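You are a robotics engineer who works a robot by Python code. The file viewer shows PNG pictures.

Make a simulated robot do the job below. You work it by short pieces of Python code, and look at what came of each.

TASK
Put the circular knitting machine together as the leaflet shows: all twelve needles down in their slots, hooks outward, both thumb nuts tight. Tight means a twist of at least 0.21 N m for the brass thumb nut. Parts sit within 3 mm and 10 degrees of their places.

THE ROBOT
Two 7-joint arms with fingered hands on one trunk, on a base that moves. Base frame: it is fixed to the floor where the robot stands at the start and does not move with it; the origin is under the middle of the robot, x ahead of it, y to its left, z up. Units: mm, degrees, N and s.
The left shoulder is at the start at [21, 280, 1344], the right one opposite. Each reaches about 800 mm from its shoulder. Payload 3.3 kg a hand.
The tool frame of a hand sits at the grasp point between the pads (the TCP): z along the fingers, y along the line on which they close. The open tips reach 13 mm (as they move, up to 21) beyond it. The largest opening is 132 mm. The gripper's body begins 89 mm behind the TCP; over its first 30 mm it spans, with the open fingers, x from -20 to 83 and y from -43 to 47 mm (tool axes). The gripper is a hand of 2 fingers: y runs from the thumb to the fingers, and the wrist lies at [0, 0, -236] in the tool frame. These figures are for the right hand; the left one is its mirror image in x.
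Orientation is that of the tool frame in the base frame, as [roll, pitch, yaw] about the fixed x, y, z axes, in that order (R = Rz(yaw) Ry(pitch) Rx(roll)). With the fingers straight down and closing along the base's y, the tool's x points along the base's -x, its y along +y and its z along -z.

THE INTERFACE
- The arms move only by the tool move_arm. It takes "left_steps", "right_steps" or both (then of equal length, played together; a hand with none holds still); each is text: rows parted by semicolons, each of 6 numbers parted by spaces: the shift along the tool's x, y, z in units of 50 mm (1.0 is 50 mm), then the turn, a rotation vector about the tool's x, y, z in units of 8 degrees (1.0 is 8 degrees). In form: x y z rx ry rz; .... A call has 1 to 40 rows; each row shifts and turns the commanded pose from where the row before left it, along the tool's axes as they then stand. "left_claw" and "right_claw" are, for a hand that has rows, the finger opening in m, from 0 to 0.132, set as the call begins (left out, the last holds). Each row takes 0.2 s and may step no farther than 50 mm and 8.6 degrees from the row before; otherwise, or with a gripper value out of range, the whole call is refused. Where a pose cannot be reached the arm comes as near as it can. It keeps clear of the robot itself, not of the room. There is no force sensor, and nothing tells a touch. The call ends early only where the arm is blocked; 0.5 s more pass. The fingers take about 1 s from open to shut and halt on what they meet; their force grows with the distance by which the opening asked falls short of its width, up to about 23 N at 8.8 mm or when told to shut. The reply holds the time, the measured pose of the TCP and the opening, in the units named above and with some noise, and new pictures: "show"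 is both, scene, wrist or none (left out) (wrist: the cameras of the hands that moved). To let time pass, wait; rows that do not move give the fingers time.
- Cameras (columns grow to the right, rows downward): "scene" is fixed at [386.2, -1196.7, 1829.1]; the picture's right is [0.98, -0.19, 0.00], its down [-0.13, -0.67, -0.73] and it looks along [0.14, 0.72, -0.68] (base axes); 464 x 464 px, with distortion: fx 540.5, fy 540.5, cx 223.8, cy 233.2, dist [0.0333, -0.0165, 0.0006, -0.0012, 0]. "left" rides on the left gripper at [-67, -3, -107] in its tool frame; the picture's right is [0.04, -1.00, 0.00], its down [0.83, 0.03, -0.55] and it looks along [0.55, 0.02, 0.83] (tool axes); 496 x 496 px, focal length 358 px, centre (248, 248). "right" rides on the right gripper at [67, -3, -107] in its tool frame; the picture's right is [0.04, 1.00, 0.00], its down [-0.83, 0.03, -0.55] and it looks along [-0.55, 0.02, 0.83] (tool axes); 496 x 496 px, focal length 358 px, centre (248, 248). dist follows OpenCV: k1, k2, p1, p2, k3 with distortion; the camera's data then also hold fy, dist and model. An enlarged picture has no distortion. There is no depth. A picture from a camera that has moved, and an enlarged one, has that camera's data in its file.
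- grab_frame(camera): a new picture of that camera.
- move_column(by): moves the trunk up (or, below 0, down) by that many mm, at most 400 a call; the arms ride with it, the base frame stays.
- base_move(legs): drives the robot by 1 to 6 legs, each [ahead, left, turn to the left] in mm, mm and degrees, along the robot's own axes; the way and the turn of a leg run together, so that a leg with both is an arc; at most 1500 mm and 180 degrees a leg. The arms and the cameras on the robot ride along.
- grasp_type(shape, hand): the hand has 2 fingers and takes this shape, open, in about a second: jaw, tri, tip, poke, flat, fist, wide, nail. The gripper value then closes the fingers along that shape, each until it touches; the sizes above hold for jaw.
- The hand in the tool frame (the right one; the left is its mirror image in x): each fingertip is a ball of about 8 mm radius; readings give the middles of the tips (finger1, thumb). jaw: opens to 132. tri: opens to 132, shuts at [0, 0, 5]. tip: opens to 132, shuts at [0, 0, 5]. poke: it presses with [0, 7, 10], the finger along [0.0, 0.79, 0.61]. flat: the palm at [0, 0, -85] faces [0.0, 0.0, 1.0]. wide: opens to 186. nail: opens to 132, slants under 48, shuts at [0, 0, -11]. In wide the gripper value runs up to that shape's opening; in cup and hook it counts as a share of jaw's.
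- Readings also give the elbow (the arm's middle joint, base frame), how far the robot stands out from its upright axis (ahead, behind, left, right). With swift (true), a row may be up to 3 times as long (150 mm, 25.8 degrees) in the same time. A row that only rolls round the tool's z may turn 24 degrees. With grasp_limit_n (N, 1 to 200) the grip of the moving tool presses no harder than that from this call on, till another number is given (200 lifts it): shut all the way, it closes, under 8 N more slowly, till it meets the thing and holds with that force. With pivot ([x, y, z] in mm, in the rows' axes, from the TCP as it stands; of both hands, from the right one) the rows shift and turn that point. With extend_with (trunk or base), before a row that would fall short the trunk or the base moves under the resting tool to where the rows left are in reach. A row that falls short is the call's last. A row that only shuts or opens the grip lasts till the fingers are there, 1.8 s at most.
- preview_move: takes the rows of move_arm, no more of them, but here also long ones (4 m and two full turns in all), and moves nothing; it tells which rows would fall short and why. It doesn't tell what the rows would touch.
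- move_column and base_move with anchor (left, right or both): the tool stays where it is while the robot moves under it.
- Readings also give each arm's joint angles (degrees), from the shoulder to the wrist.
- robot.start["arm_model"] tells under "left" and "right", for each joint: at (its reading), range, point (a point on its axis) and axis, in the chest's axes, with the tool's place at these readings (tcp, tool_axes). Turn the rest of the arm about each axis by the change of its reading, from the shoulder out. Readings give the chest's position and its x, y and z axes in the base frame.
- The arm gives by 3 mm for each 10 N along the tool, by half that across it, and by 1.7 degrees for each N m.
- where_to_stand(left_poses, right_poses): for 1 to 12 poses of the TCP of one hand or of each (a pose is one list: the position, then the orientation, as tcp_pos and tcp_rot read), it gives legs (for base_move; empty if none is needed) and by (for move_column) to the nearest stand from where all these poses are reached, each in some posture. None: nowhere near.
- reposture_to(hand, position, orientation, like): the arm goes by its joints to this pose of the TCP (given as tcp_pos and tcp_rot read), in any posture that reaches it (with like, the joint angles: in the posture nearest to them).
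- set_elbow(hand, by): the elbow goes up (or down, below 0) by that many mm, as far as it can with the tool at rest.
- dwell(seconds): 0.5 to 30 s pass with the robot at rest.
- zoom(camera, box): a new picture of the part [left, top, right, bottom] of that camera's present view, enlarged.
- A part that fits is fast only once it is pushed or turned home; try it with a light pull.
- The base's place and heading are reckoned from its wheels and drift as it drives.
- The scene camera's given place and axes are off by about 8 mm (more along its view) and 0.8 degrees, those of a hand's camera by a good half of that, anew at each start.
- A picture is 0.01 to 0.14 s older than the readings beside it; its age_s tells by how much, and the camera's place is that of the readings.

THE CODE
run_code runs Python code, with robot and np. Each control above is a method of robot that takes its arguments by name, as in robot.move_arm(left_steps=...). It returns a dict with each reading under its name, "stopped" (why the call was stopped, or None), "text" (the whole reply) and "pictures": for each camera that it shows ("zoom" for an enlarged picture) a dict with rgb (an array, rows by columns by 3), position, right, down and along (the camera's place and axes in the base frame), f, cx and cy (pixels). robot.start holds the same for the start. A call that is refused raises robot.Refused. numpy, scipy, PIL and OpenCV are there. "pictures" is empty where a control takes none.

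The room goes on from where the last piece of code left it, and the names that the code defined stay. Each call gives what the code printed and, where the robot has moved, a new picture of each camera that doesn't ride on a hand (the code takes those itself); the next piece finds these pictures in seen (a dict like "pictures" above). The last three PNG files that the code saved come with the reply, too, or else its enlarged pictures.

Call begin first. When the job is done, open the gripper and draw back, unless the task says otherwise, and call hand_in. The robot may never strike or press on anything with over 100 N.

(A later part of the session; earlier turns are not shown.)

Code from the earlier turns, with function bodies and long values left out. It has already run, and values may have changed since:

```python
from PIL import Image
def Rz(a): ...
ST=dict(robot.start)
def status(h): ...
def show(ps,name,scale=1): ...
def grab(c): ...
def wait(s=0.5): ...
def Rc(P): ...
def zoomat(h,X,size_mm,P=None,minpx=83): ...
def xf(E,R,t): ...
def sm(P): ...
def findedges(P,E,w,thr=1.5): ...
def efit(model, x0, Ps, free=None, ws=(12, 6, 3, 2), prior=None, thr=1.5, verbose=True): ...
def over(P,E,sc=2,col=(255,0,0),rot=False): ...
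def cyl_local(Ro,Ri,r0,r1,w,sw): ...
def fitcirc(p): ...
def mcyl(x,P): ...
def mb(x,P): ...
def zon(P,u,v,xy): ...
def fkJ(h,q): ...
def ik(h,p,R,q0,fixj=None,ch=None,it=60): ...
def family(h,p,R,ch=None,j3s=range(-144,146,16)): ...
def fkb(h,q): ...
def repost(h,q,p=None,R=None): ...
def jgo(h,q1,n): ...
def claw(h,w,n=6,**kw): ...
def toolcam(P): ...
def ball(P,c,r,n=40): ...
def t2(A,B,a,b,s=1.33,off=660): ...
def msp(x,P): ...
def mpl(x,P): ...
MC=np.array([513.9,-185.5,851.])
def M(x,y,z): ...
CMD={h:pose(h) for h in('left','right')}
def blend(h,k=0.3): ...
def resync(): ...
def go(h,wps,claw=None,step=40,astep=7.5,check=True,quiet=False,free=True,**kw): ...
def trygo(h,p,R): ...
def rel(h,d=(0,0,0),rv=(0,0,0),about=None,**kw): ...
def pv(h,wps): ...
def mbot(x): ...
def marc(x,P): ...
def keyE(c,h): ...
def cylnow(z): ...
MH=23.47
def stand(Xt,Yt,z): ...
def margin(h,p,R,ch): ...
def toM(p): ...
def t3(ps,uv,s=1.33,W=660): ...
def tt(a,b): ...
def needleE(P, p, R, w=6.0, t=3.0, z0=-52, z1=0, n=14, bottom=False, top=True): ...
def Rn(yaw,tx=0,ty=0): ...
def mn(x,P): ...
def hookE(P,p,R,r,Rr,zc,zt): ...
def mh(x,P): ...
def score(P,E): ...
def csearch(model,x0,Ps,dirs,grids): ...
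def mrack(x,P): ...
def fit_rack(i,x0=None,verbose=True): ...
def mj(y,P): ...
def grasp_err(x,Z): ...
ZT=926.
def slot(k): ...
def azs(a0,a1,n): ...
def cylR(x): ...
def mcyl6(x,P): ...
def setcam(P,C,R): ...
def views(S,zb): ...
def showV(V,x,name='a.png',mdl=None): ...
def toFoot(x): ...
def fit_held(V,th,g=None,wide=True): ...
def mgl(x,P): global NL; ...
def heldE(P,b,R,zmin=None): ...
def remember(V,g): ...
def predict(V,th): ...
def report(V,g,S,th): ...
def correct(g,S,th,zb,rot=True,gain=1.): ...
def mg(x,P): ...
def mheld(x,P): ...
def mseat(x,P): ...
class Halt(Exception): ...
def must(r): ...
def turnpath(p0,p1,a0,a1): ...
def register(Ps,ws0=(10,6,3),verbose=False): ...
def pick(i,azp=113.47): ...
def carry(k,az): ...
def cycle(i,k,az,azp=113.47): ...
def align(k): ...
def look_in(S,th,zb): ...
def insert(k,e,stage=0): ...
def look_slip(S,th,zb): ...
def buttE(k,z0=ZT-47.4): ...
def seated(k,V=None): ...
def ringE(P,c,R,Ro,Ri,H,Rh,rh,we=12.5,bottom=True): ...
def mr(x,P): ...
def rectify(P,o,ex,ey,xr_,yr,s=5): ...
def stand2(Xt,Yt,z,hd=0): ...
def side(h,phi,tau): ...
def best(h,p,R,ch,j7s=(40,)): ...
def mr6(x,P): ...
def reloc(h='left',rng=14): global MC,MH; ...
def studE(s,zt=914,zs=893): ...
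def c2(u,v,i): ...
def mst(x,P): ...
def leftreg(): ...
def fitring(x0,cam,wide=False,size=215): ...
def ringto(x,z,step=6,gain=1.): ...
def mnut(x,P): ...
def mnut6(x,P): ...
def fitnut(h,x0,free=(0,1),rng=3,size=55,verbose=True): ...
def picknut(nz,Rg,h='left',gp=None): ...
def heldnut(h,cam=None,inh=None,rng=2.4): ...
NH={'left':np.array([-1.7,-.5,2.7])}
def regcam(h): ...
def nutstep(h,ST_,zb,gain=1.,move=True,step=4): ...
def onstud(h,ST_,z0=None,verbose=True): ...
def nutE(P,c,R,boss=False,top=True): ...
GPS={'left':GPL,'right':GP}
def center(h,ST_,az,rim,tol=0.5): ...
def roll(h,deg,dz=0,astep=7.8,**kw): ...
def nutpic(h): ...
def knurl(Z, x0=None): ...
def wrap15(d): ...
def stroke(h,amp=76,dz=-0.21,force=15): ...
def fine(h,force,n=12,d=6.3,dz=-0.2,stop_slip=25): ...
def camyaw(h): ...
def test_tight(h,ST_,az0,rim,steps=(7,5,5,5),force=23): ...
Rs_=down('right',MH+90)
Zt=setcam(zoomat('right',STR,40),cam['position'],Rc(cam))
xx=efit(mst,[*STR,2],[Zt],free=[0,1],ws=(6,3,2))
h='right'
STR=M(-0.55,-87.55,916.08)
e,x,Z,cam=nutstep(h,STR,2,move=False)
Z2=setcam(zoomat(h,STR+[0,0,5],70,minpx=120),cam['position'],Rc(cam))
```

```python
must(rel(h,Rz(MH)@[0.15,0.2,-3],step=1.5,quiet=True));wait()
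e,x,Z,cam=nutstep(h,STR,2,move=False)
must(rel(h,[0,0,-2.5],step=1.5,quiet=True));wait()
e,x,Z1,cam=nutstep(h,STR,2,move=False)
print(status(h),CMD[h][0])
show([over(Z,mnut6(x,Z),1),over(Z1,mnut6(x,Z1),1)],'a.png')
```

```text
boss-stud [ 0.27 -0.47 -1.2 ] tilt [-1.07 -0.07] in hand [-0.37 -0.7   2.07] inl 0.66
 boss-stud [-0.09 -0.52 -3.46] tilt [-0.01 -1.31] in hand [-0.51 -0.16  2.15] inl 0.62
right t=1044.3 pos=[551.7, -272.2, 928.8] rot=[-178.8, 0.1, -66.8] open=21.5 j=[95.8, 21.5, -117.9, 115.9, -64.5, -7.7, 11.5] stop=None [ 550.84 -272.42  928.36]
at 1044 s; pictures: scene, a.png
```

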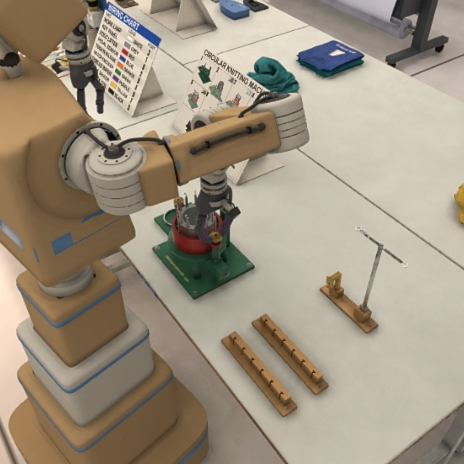

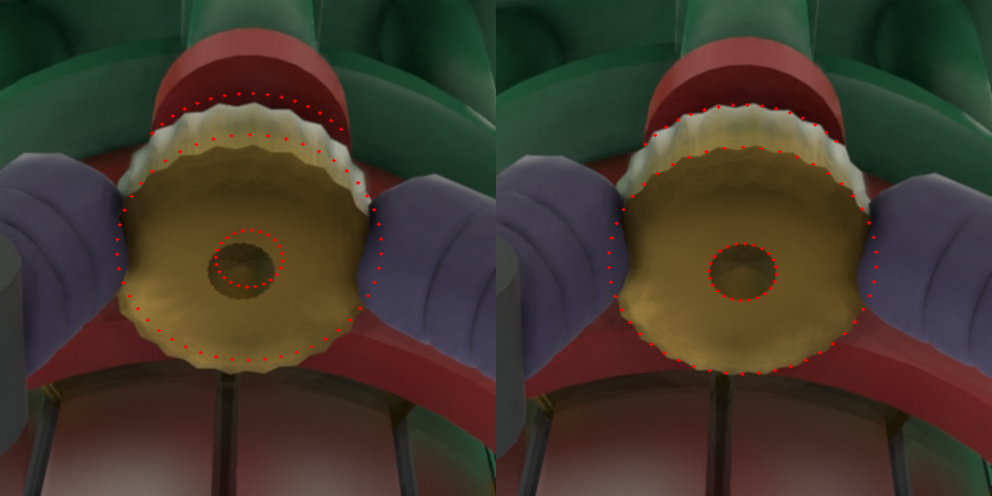

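```python
claw(h,27,3);claw(h,35,3);wait()
x,Z,cam=onstud(h,STR)
print(status(h))
show([over(Z,mnut6(x,Z),1)],'a.png')
```

```text
boss-stud [-0.26 -0.08 -9.49] tilt [-0.22 -0.2 ] rim z 920.69 (on axis 920.63) inl 0.64 in hand [-0.83 -0.11  8.28]
right t=1046.9 pos=[551.6, -272.2, 928.9] rot=[-178.8, 0.1, -66.8] open=33.3 j=[95.8, 21.5, -117.9, 115.9, -64.5, -7.7, 11.5] stop=None
at 1047 s; pictures: scene, a.png
```

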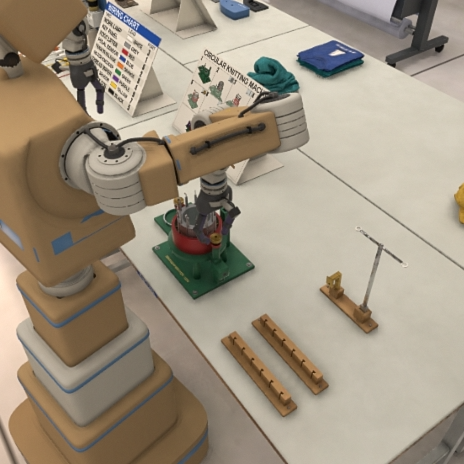

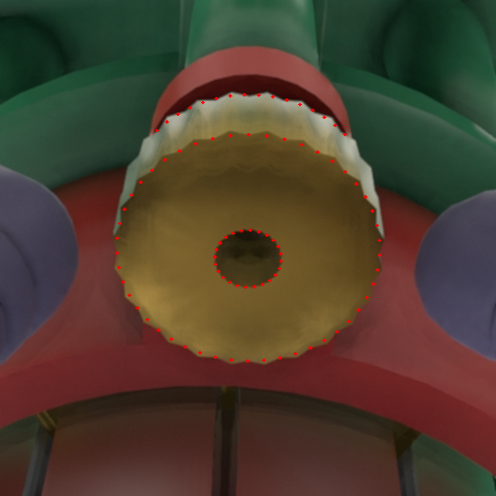

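```python
print(GPS)
STR=STR+Rz(MH)@[-0.15,-0.05,0]
az=MH+90
center(h,STR,az,920.6)
roll(h,38)
print(status(h))
for i in range(3): stroke(h)
print(status(h))
show([nutpic(h)['rgb'],grab(h)['rgb']],'a.png')
```

```text
{'left': array([-0.3,  0.2,  5. ]), 'right': array([ 0.3, -0.3,  5. ])}
  centre err [-1.32 -0.26 -0.22] [-0.16  0.42 -0.05]
  centre err [-0.62 -0.55 -0.11] [-0.2  -0.09 -0.02]
  centre err [0.04 0.1  0.1 ] [-0.18 -0.13 -0.06]
right t=1051.3 pos=[550.2, -271.6, 921.0] rot=[179.7, 0.0, -28.7] open=33.3 j=[97.6, 19.5, -122.2, 114.0, -60.0, -5.2, -27.2] stop=None
  slip -2.17 amp 0.20 nut in hand [ 0.5   0.24 -0.24] [ 0.53 -0.33 -0.14] yaw lag -0.31 open 20.1
  slip 0.69 amp 0.21 nut in hand [ 0.5  -0.12  0.08] [ 0.52 -0.6  -0.1 ] yaw lag -0.21 open 22.2
  slip -2.21 amp 0.21 nut in hand [ 1.22  0.22 -0.47] [ 0.52 -0.14  0.86] yaw lag -0.11 open 24.1
right t=1075.1 pos=[551.2, -272.0, 921.7] rot=[179.8, 0.1, -29.1] open=33.9 j=[95.7, 20.6, -119.9, 113.5, -62.1, -6.0, -27.9] stop=None
at 1075 s; pictures: scene, a.png
```

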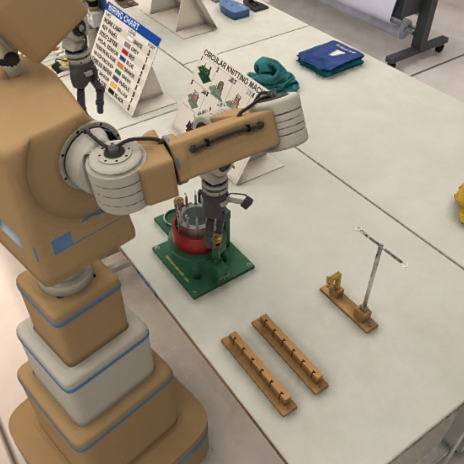

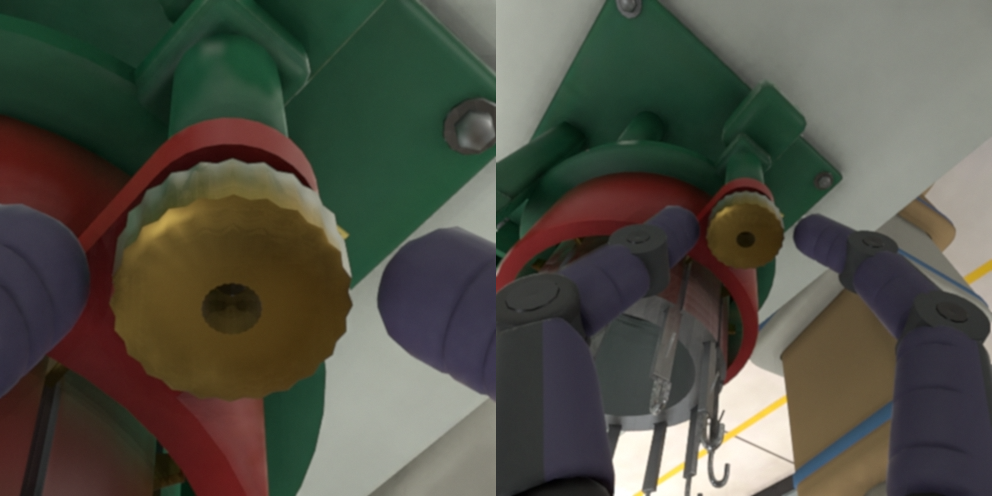

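```python
print(CMD[h][0])
for i in range(5): stroke(h,dz=-0.3)
roll(h,-38);wait()
x,Z,cam=onstud(h,STR,919.3)
print(status(h),CMD[h][0])
show([over(Z,mnut6(x,Z),1)],'a.png')
```

```text
[ 550.16 -271.57  920.53]
  slip 0.25 amp 0.21 nut in hand [ 0.89  0.06 -0.3 ] [ 0.92 -0.29 -0.15] yaw lag -0.21 open 23.4
  slip -2.18 amp 0.21 nut in hand [ 0.75 -0.14 -0.2 ] [ 0.19 -0.35  0.74] yaw lag -0.21 open 23.3
  slip 0.31 amp 0.21 nut in hand [ 1.3  -0.07  0.27] [ 0.79 -0.25  0.78] yaw lag -0.31 open 24.3
  slip -2.36 amp 0.21 nut in hand [1.04 0.06 0.11] [ 0.37 -0.23  1.21] yaw lag -0.41 open 23.8
  slip 0.30 amp 0.21 nut in hand [1.14 0.1  0.57] [ 1.08 -0.12  0.48] yaw lag -0.21 open 23.0
 boss-stud [ -0.12  -0.53 -10.09] tilt [0.2  0.22] rim z 920.09 (on axis 919.19) inl 0.83 in hand [ 0.66 -0.4   1.78]
right t=1116.8 pos=[550.0, -273.0, 921.3] rot=[179.6, 0.3, -67.1] open=35.8 j=[91.6, 22.7, -114.2, 112.8, -67.2, -7.7, 8.3] stop=None [ 550.18 -271.32  919.03]
at 1117 s; pictures: scene, a.png
```

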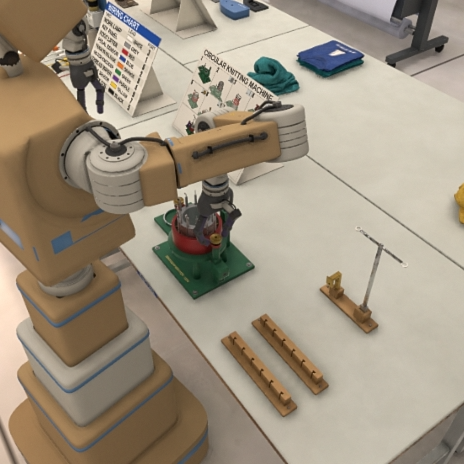

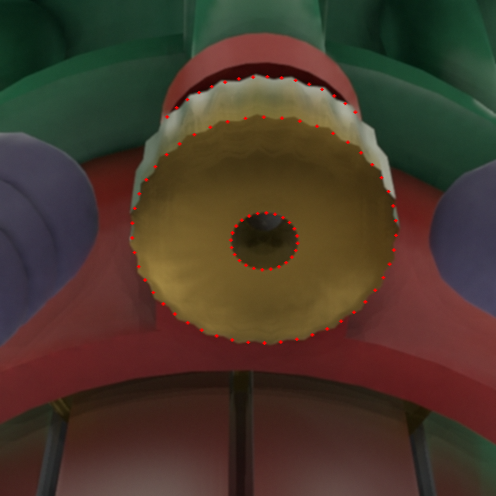

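```python
resync()
center(h,STR,az,919.2)
roll(h,38)
for i in range(6): stroke(h,dz=-0.35)
roll(h,-38);wait()
x,Z,cam=onstud(h,STR,918.3)
print(status(h),CMD[h][0])
show([over(Z,mnut6(x,Z),1)],'a.png')
```

```text
centre err [-1.65 -2.05 -0.03] [ 0.11  0.17 -0.26]
  centre err [ 0.24 -0.39 -0.04] [ 0.13  0.21 -0.23]
  slip -3.18 amp 0.21 nut in hand [1.35 0.72 0.  ] [1.14 0.19 0.34] yaw lag -0.11 open 23.7
  slip 0.41 amp 0.21 nut in hand [ 1.16  0.99 -0.87] [ 1.18  0.13 -0.34] yaw lag 0.09 open 24.7
  slip -2.82 amp 0.21 nut in hand [ 0.87  0.57 -0.43] [ 0.63 -0.01  1.17] yaw lag -0.11 open 24.3
  slip 0.28 amp 0.20 nut in hand [ 0.72  0.77 -0.25] [1.23 0.15 0.13] yaw lag -0.11 open 25.0
  slip -2.80 amp 0.21 nut in hand [1.24 0.56 0.33] [ 0.79 -0.08  1.38] yaw lag 0.09 open 24.5
  slip 0.41 amp 0.21 nut in hand [ 0.84 -0.02  0.14] [ 0.89 -0.29  0.92] yaw lag -0.01 open 23.2
 boss-stud [ -0.06  -0.6  -11.2 ] tilt [0.37 0.09] rim z 918.98 (on axis 917.84) inl 0.90 in hand [1.46 0.54 1.08]
right t=1170.1 pos=[551.0, -271.4, 920.4] rot=[-180.0, -0.1, -66.6] open=34.1 j=[91.0, 22.7, -112.1, 113.1, -69.6, -8.0, 8.5] stop=None [ 550.4  -272.25  917.87]
at 1170 s; pictures: scene, a.png
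```

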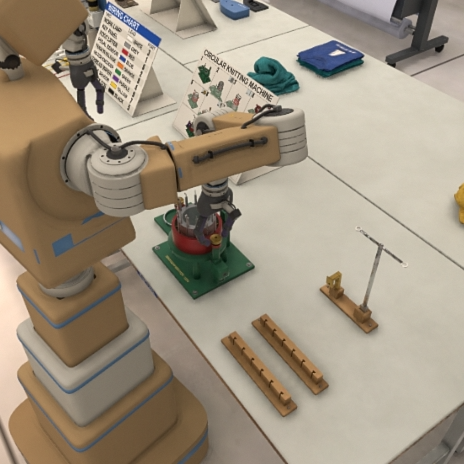

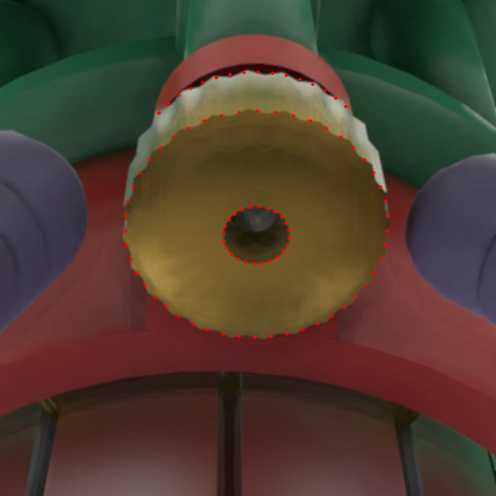

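```python
resync()
center(h,STR,az,918.0)
roll(h,38)
for i in range(3):
    s,P=fine(h,15,dz=-0.35)
    if s>8: break
print(status(h))
show([P['rgb']],'a.png')
```

```text
centre err [-0.84 -0.87 -0.14] [0.15 0.02 0.28]
  centre err [-0.15 -0.21  0.11] [0.12 0.05 0.33]
slip [-1.77 -1.83 -1.94 -2.02 -2.08 -2.13 -2.42 -2.42 -2.56 -2.68 -2.71 -2.69]
lag  [-0.02  0.01 -0.03 -0.12  0.06  0.11 -0.11 -0.26  0.02  0.    0.1   0.16] open 22.8 [0.04 0.44 0.34]
lag after release 0.15
slip [0.06 0.12 0.15 0.1  0.22 0.32 0.33 0.37 0.4  0.44 0.47 0.55]
lag  [ 0.1  -0.37 -0.15 -0.19 -0.15 -0.03 -0.08 -0.12 -0.01 -0.15 -0.03 -0.04] open 23.9 [ 0.77 -0.02 -0.56]
lag after release -0.03
slip [-2.04 -2.09 -2.09 -2.24 -2.29 -2.41 -2.49 -2.67 -2.73 -2.91 -2.93 -3.09]
lag  [-0.14 -0.06 -0.   -0.1  -0.09 -0.06  0.01 -0.25 -0.17 -0.17 -0.13 -0.34] open 24.4 [ 0.17 -0.52  1.11]
lag after release -0.19
right t=1212.3 pos=[551.0, -270.7, 918.3] rot=[-179.8, -0.2, -29.2] open=35.1 j=[94.2, 20.9, -118.7, 113.3, -63.4, -7.5, -28.0] stop=None
at 1212 s; pictures: scene, a.png
```

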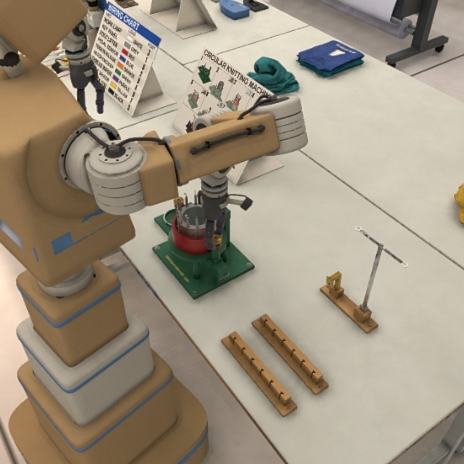

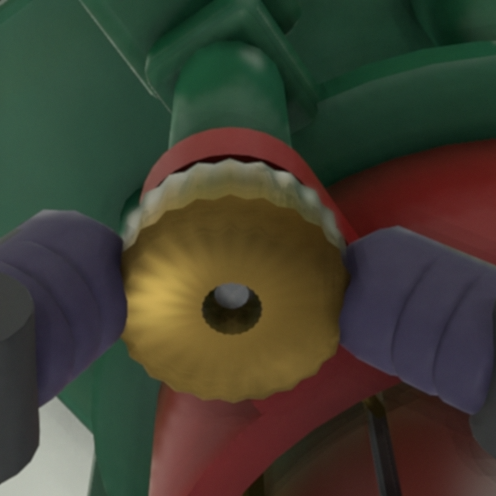

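```python
for i in range(4):
    s,P=fine(h,15,dz=-0.35)
    if s>8: break
print(status(h))
show([P['rgb']],'a.png')
```

```text
slip [-0.06 -0.09 -0.04 -0.09  0.12  0.08  0.32  0.3   0.46  0.48  0.55  0.56]
lag  [-0.04 -0.09 -0.15 -0.13 -0.21 -0.19 -0.09 -0.17  0.07  0.04 -0.32 -0.2 ] open 21.9 [ 0.9  -0.71  0.17]
lag after release -0.11
slip [-1.81 -1.87 -1.96 -2.04 -2.12 -2.18 -2.34 -2.36 -2.43 -2.58 -2.79 -2.77]
lag  [-0.18 -0.12 -0.    0.02  0.12 -0.14 -0.1  -0.02  0.01 -0.2  -0.11  0.04] open 22.8 [-0.1  -0.62  1.51]
lag after release 0.04
slip [ -0.04  -0.13  -0.28  -0.5   -0.57  -0.74  -0.88  -1.28  -1.49  -2.55  -5.23 -11.68]
lag  [-0.12 -0.21  0.04  0.04  0.02 -0.09 -0.01  0.18  0.04  0.08  0.1  -0.05] open 23.5 [-0.56 -0.24  1.16]
lag after release -0.12
right t=1253.7 pos=[549.8, -272.7, 917.6] rot=[-180.0, -0.1, -28.7] open=35.1 j=[93.8, 20.7, -119.3, 112.8, -62.8, -7.6, -28.8] stop=None
at 1254 s; pictures: scene, a.png
```

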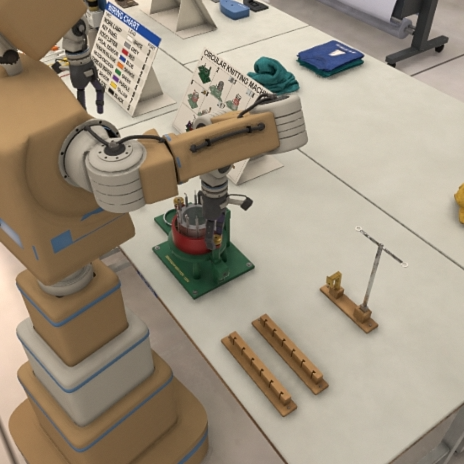

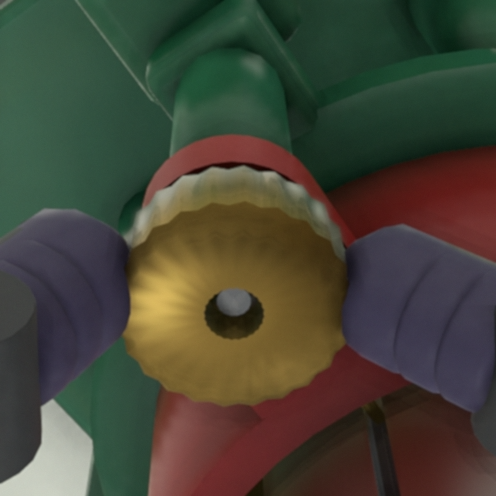

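```python
resync()
center(h,STR,az+38-0.001,917.3)
s,P=fine(h,15,dz=-0.2,stop_slip=25)
s,P=fine(h,23,dz=-0.2,stop_slip=35)
print(status(h))
show([P['rgb']],'a.png')
```

```text
centre err [-1.8  -0.06 -1.57] [0.15 0.14 0.13]
  centre err [-0.96 -0.64 -0.06] [0.02 0.19 0.11]
  centre err [0.22 0.32 0.09] [0.1  0.09 0.2 ]
slip [ -2.5   -4.88  -6.21 -10.93 -14.87 -16.24 -19.04 -25.3 ]
lag  [-0.24  0.11 -0.23  0.13 -0.1  -0.14 -0.25 -0.2 ] open 23.9 [ 1.9  -0.43  0.57]
lag after release -0.31
slip [ -5.81 -11.2  -17.83 -19.84 -21.06 -22.05 -23.03 -24.09 -25.14 -25.85 -26.64 -27.58]
lag  [-0.31  0.33 -0.02 -0.02 -0.13 -0.21 -0.08  0.43  0.12  0.23  0.13  0.35] open 23.3 [ 0.89 -0.59 -0.2 ]
lag after release -0.13
right t=1280.7 pos=[549.5, -272.5, 917.6] rot=[-179.9, -0.2, -28.9] open=35.6 j=[95.2, 20.7, -119.1, 114.0, -63.1, -6.8, -27.5] stop=None
at 1281 s; pictures: scene, a.png
```

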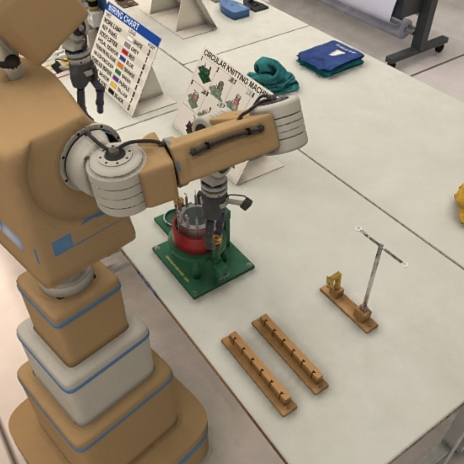

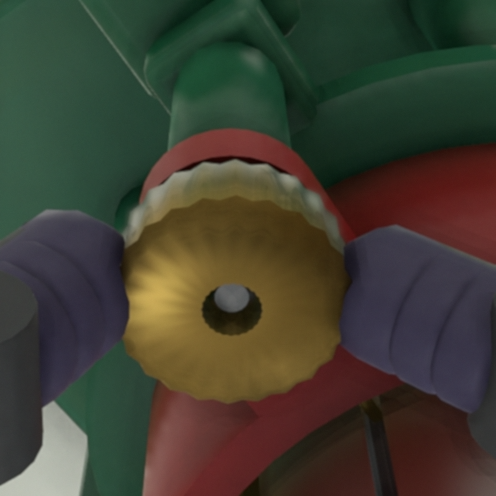

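```python
resync()
P=test_tight(h,STR,az+12,917.3)
print(status(h))
show([P['rgb']],'a.png')
```

```text
centre err [-1.74 -1.37  0.06] [-0.13 -0.28  0.23]
  centre err [-0.64 -0.58 -0.79] [-0.1  -0.24  0.22]
  centre err [0.07 0.04 0.47] [-0.11 -0.3   0.17]
 hand 7  nut turned 0.3  lag -0.28 deg = -0.17 Nm [-0.02 -0.05  0.4 ] 24.2
 hand 12  nut turned 0.5  lag 0.09 deg = 0.05 Nm [ 0.69 -0.17  0.22] 24.2
 hand 17  nut turned 0.9  lag 0.28 deg = 0.16 Nm [ 0.76 -0.3  -0.13] 24.2
 hand 22  nut turned 3.6  lag 0.33 deg = 0.19 Nm [ 1.18 -0.35 -0.53] 24.2
 released: lag -0.19 nut turned 2.6
right t=1290.1 pos=[550.7, -270.4, 917.5] rot=[179.8, -0.1, -77.1] open=36.2 j=[91.3, 22.5, -113.2, 112.8, -68.3, -7.7, 18.8] stop=None
at 1290 s; pictures: scene, a.png
```

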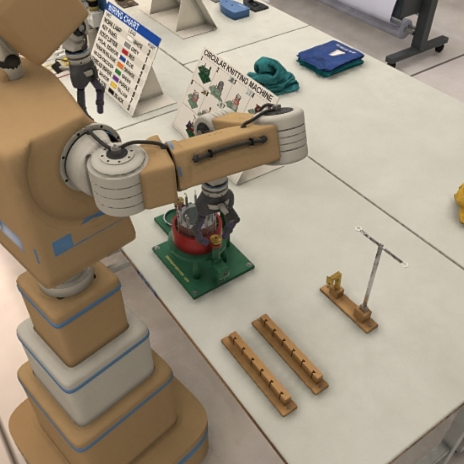

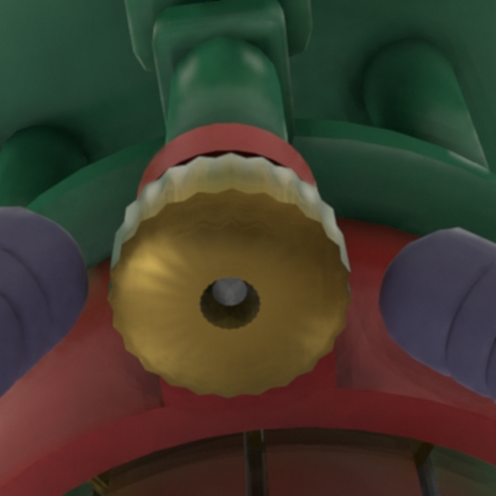

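```python
resync()
P=test_tight(h,STR,az+20,917.3,steps=(7,6,6,6,6,6))
print(status(h))
show([P['rgb']],'a.png')
```

```text
centre err [-0.56  0.36 -0.38] [-0.31 -0.03  0.35]
  centre err [ 0.02  0.21 -0.26] [ 0.25 -0.21 -0.13]
 hand 7  nut turned 0.3  lag 0.45 deg = 0.26 Nm [ 2.59  0.14 -0.13] 23.7
 hand 13  nut turned 0.3  lag 0.22 deg = 0.13 Nm [2.61 0.31 0.04] 23.7
 hand 19  nut turned 0.3  lag 0.19 deg = 0.11 Nm [0.65 0.11 0.6 ] 23.7
 hand 25  nut turned 0.6  lag 0.39 deg = 0.23 Nm [-0.14  0.22  1.11] 23.7
 hand 31  nut turned 1.2  lag 0.53 deg = 0.31 Nm [ 1.03  0.18 -0.19] 23.8
 hand 37  nut turned 2.2  lag 0.18 deg = 0.10 Nm [3.58 0.   0.08] 23.2
 released: lag -0.00 nut turned 1.8
right t=1300.0 pos=[550.9, -272.5, 917.3] rot=[179.7, 0.1, -83.6] open=36.9 j=[92.3, 22.6, -114.1, 113.4, -67.5, -7.4, 25.6] stop=None
at 1300 s; pictures: scene, a.png
```

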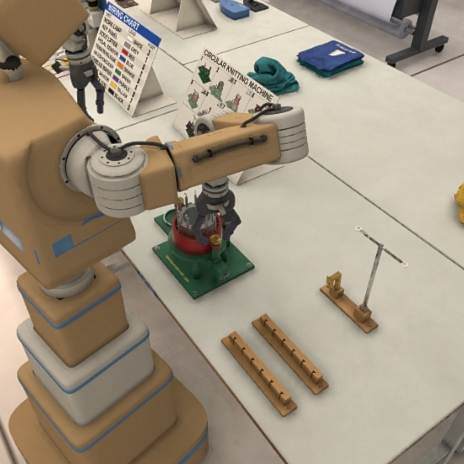

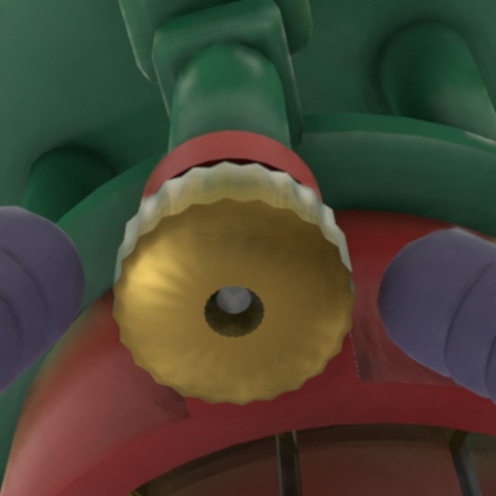

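```python
resync()
center(h,STR,az+10,917.3,tol=0.45)
def yawavg(h,n=6):
    ys=[];js=[];rs=[]
    for i in range(n):
        ys.append(camyaw(h)[0])
    return np.mean(ys),np.std(ys)/np.sqrt(n)
y0,s0=yawavg(h);p=knurl(nutpic(h));tot=0;turn=0
print('start',y0,s0)
claw(h,10,5,grasp_limit_n=23);wait()
y,s=yawavg(h);print('closed',y-y0,s)
for d in (7,5,5,4,4):
    roll(h,-d);turn+=d;q=knurl(nutpic(h),p[2]);tot+=(q[0]-p[0]+3.5+7.5)%15-7.5-3.5;p=q;y,s=yawavg(h)
    lag=((y-y0)+turn+180)%360-180;print(' hand %d  nut turned %.1f  lag %.2f +-%.2f deg = %.2f Nm'%(turn,turn+tot-lag,lag,s,lag/1.7),q[2],ST[h+'_opening'])
claw(h,35,4);wait();y,s=yawavg(h);q=knurl(nutpic(h),p[2]);tot+=wrap15(q[0]-p[0]);print(' released: lag %.2f +-%.2f nut turned %.1f'%(((y-y0)+turn+180)%360-180,s,turn+tot))
```

```text
  centre err [-0.64 -1.79 -0.35] [0.09 0.03 0.32]
  centre err [-0.56 -0.11 -0.16] [ 0.18 -0.04 -0.2 ]
  centre err [-0.2  -0.35  0.05] [ 0.17 -0.05 -0.2 ]
start -56.69318299784479 0.002769916725436157
closed -0.046018128211194664 0.002260359380901419
 hand 7  nut turned -0.1  lag 0.08 +-0.00 deg = 0.05 Nm [0.7  0.18 0.3 ] 23.9
 hand 12  nut turned 0.2  lag 0.39 +-0.00 deg = 0.23 Nm [1.52 0.02 0.39] 23.6
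 hand 17  nut turned 0.6  lag 0.31 +-0.00 deg = 0.18 Nm [ 1.58 -0.26  1.55] 24.2
 hand 21  nut turned 0.8  lag 0.66 +-0.00 deg = 0.39 Nm [ 1.7  -0.24  0.33] 24.2
 hand 25  nut turned 0.4  lag 0.08 +-0.00 deg = 0.05 Nm [ 3.36 -0.44  1.97] 23.9
 released: lag -0.06 +-0.00 nut turned 0.1
at 1312 s; pictures: scene, 3109_zoom.png, 3111_zoom.png, 3112_zoom.png
```

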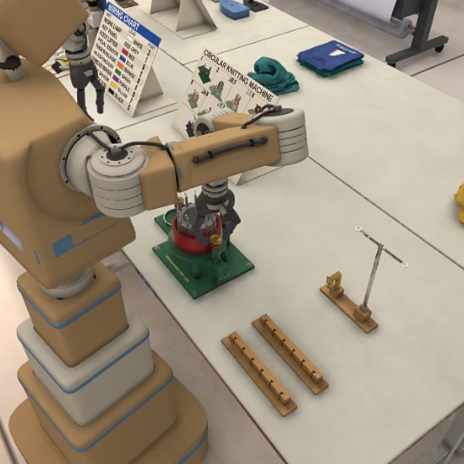

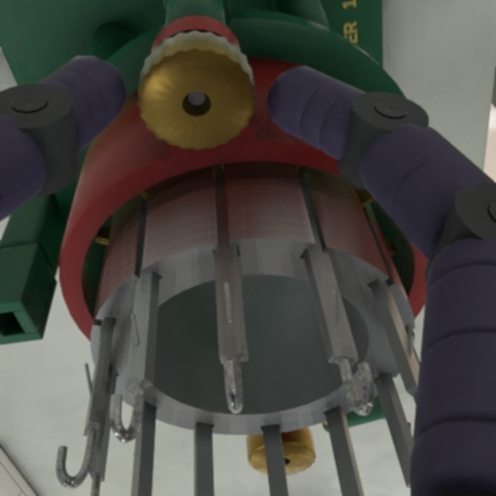

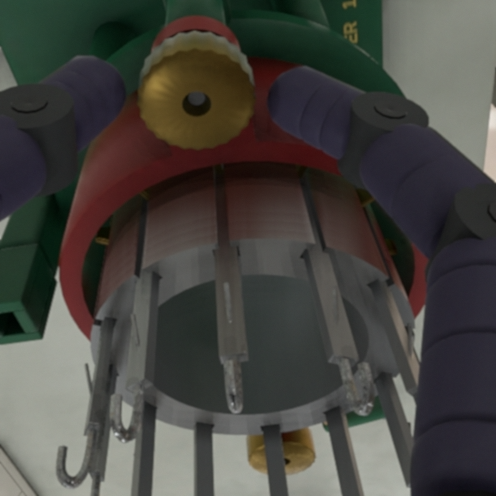

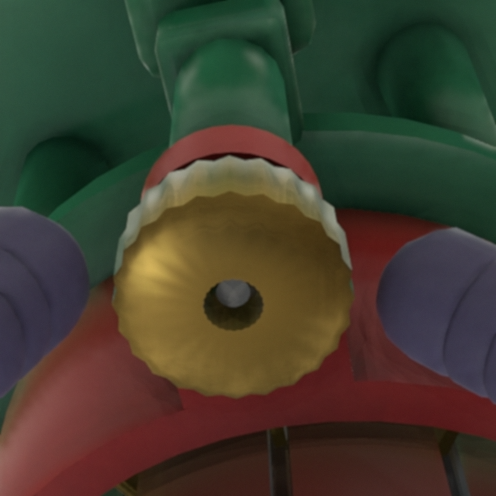

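```python
resync()
center(h,STR,az+30,917.3,tol=0.45)
s,P=fine(h,23,n=8,d=6.3,dz=-0.1,stop_slip=35)
resync()
center(h,STR,az,917.3,tol=0.8)
x,Z,cam=onstud(h,STR,917.5)
must(rel(h,[0,0,90],step=20,quiet=True));wait()
print(status(h))
show([over(Z,mnut6(x,Z),1),grab(h)['rgb']],'a.png')
```

```text
centre err [-1.37 -0.44 -1.2 ] [ 0.34  0.13 -0.11]
  centre err [-0.77  0.46  0.23] [-0.08  0.19 -0.06]
  centre err [-0.27  0.06 -0.67] [-0.09  0.24 -0.07]
slip [ -5.81 -10.56 -17.31 -23.28 -29.17 -36.02]
lag  [0.21 0.7  0.02 0.41 0.29 0.15] open 22.3 [ 7.64 -0.57  1.87]
lag after release -0.02
  centre err [-0.5  -2.14 -0.24] [ 0.23 -0.3  -0.11]
  centre err [ 0.47 -0.49 -0.05] [ 0.19 -0.22 -0.08]
 boss-stud [ -0.23  -0.82 -11.65] tilt [1.15 0.81] rim z 918.52 (on axis 916.68) inl 0.49 in hand [ 2.09 -0.38 -0.39]
right t=1329.1 pos=[551.8, -272.0, 1006.9] rot=[179.7, 0.0, -66.8] open=35.4 j=[107.2, 23.9, -111.0, 121.6, -70.1, 6.0, 15.7] stop=None
at 1329 s; pictures: scene, a.png
```

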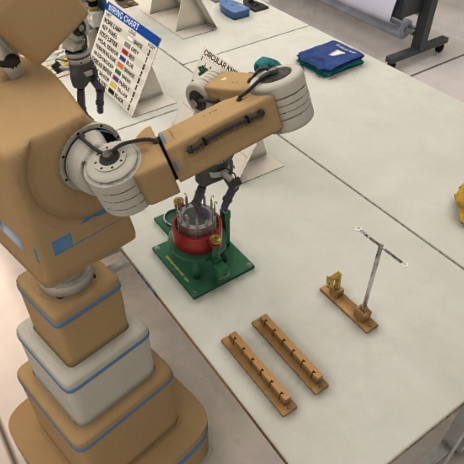

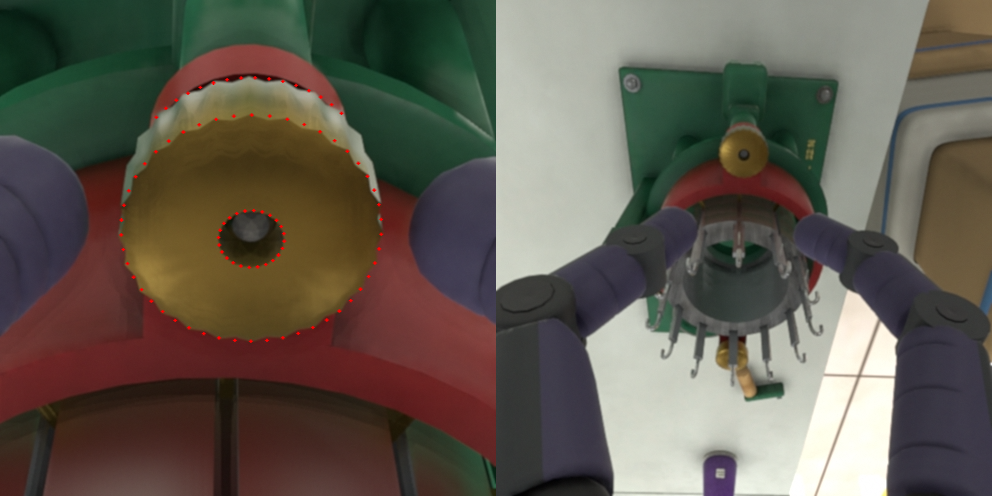

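```python
import os
fs=['p0.png','p1.png','p2.png','p3.png','p4.png','p5.png','p6.png','p7.png','p8.png','p10.png','p11.png','z1.png','z2.png','z3.png','v.png','b.png','c.png']
sheet=Image.new('RGB',(1500,1000))
for i,f in enumerate(fs):
    im=Image.open(f).convert('RGB');im.thumbnail((300,240));sheet.paste(im,((i%5)*300,(i//5)*250))
sheet.save('sheet.png');print(sorted(os.listdir('pics'))[:5],len(os.listdir('pics')))
```

```text
['000_left.json', '000_left.png', '000_right.json', '000_right.png', '000_scene.json'] 3690
at 1329 s; pictures: sheet.png
```

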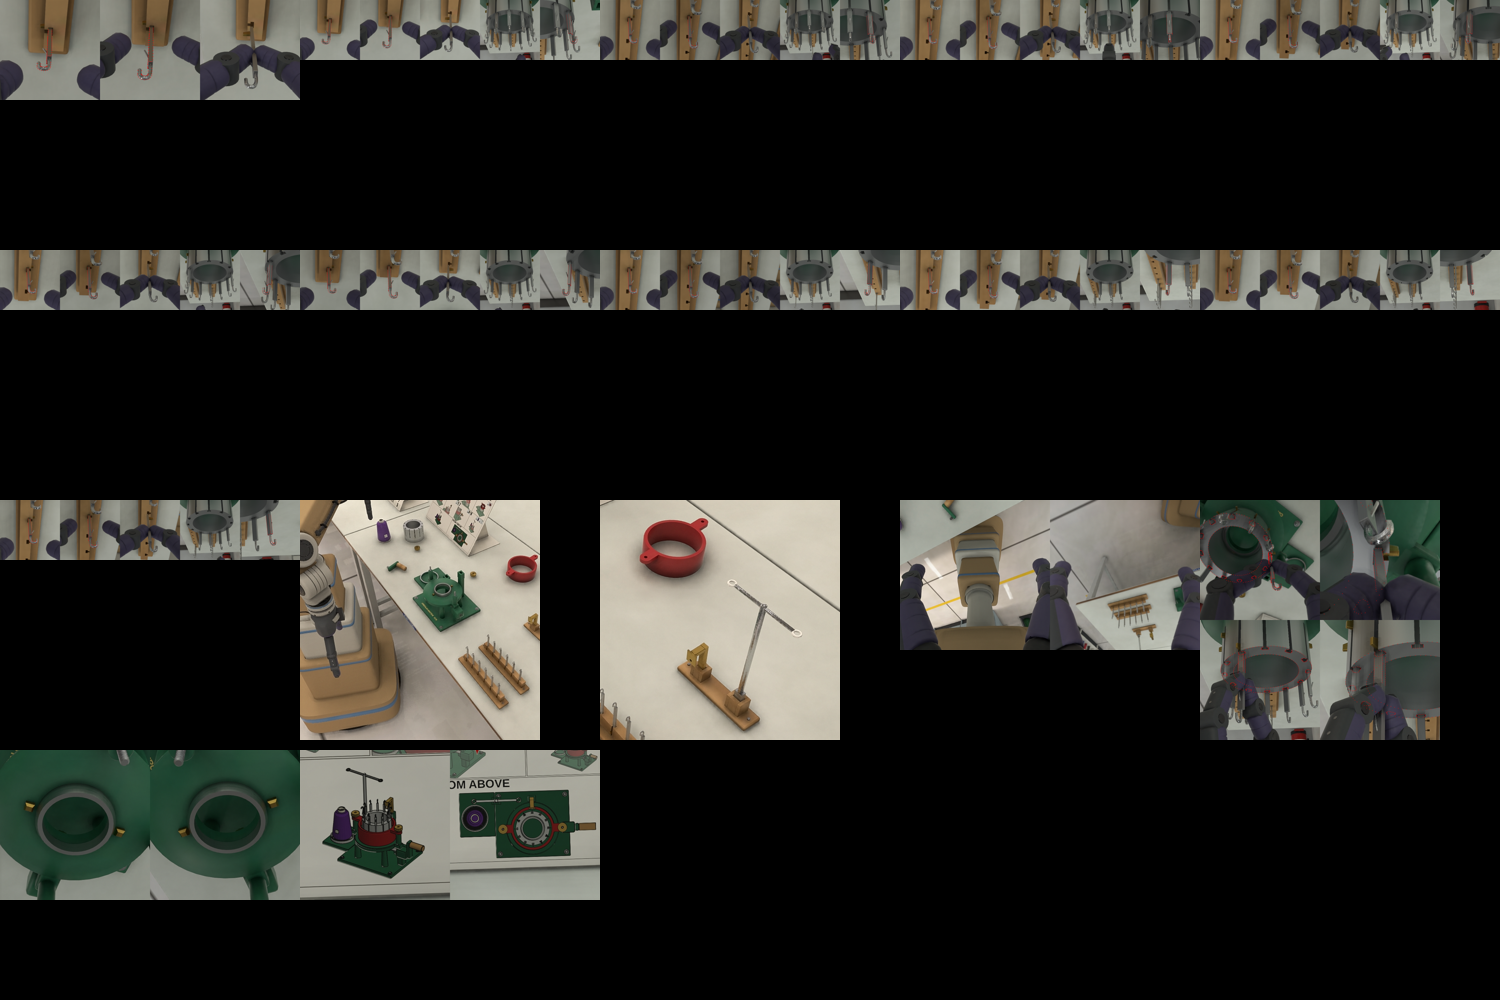

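```python
fs=sorted([f for f in os.listdir('pics') if f.endswith('zoom.png')],key=lambda f:int(f.split('_')[0]))[:40]
print(fs)
sheet=Image.new('RGB',(1600,1000))
for i,f in enumerate(fs):
    im=Image.open('pics/'+f).convert('RGB');im.thumbnail((200,200));sheet.paste(im,((i%8)*200,(i//8)*200))
sheet.save('sheet.png')
Image.open('c.png').save('d.png')
```

```text
['002_zoom.png', '003_zoom.png', '004_zoom.png', '005_zoom.png', '006_zoom.png', '007_zoom.png', '017_zoom.png', '018_zoom.png', '019_zoom.png', '020_zoom.png', '021_zoom.png', '022_zoom.png', '023_zoom.png', '024_zoom.png', '025_zoom.png', '026_zoom.png', '138_zoom.png', '144_zoom.png', '145_zoom.png', '150_zoom.png', '161_zoom.png', '296_zoom.png', '298_zoom.png', '300_zoom.png', '302_zoom.png', '319_zoom.png', '324_zoom.png', '330_zoom.png', '336_zoom.png', '363_zoom.png', '368_zoom.png', '370_zoom.png', '378_zoom.png', '412_zoom.png', '417_zoom.png', '422_zoom.png', '430_zoom.png', '435_zoom.png', '438_zoom.png', '442_zoom.png']
at 1329 s; pictures: sheet.png, d.png
```

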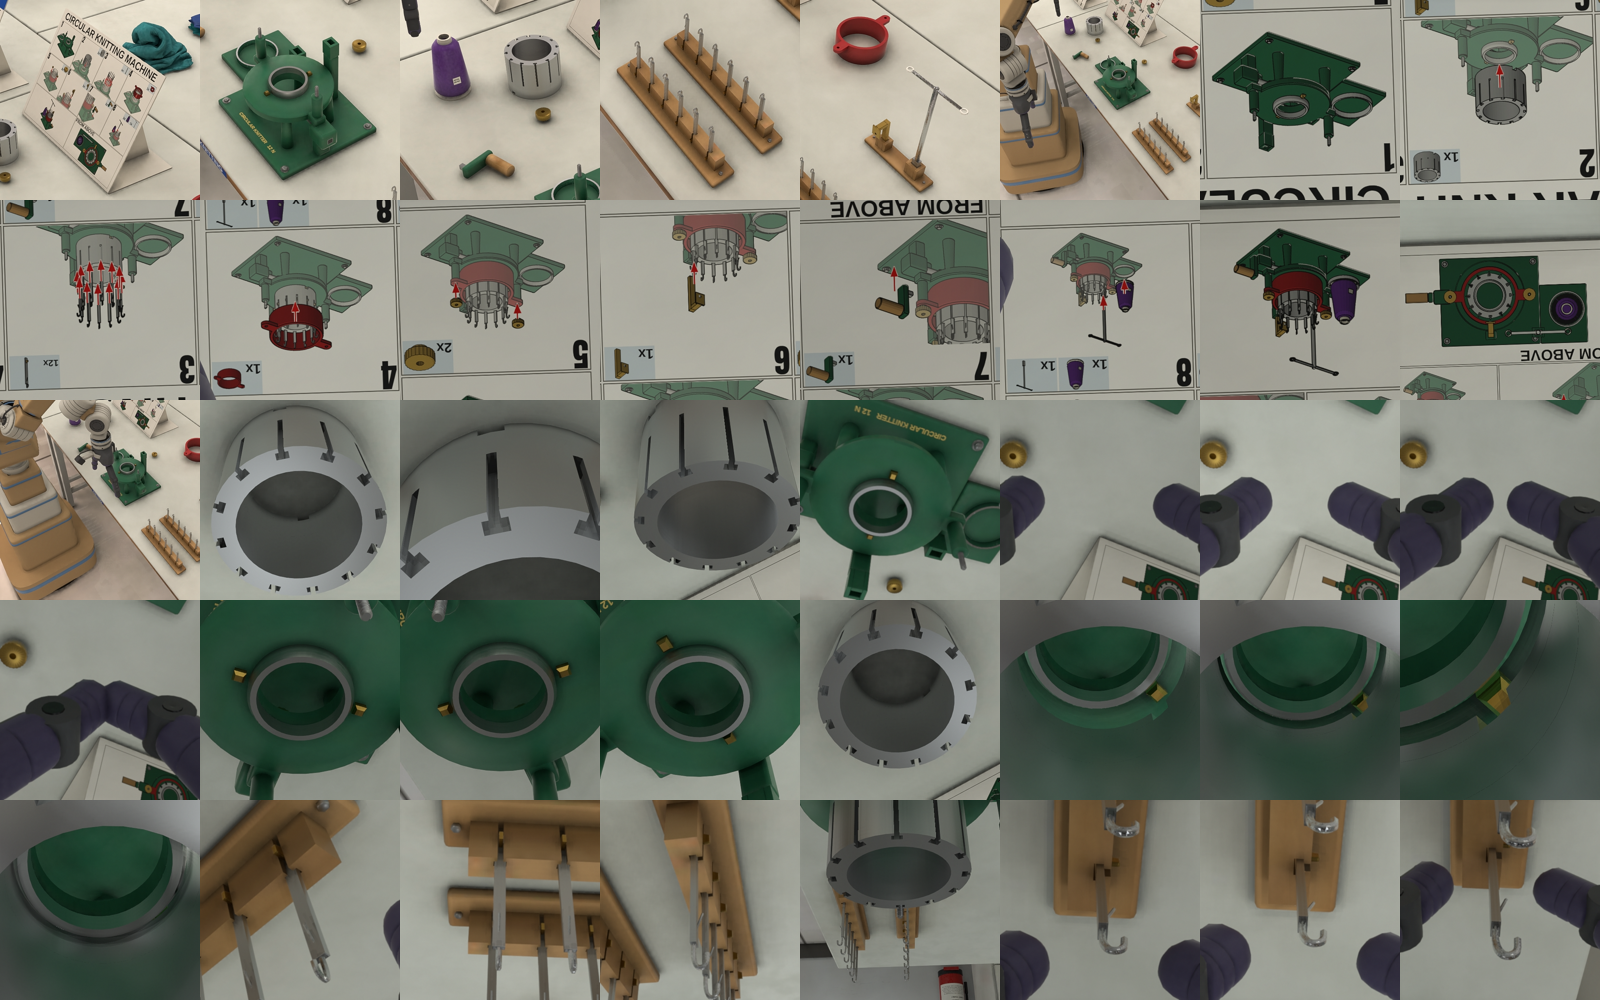

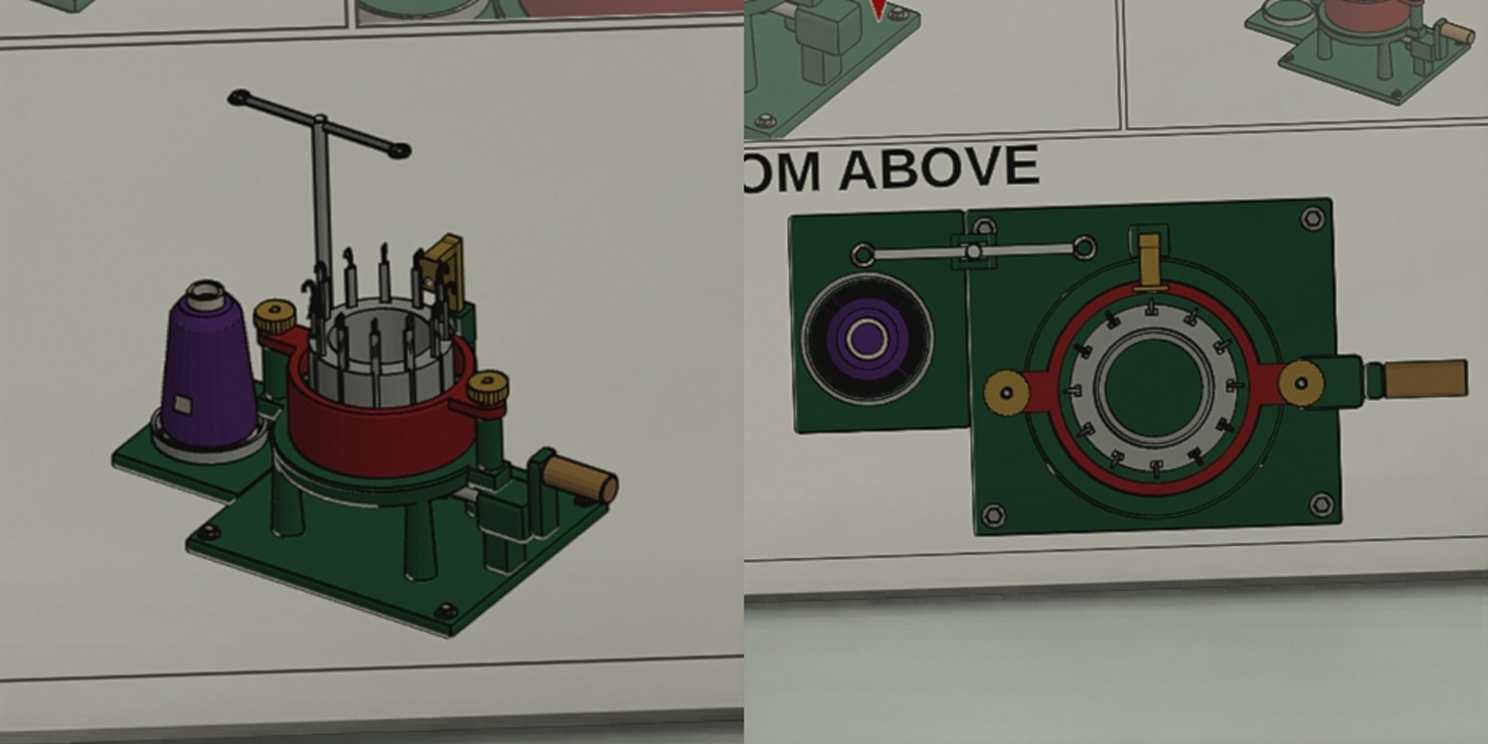

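```python
ims=[np.array(Image.open('pics/%03d_zoom.png'%i).convert('RGB'))[::-1,::-1] for i in (22,23,24)]
show(ims,'d.png',1.3)
show([np.array(Image.open('pics/%03d_zoom.png'%i).convert('RGB')) for i in (3,4,6)],'e.png',1.3)
```

```text
at 1329 s; pictures: d.png, e.png
```

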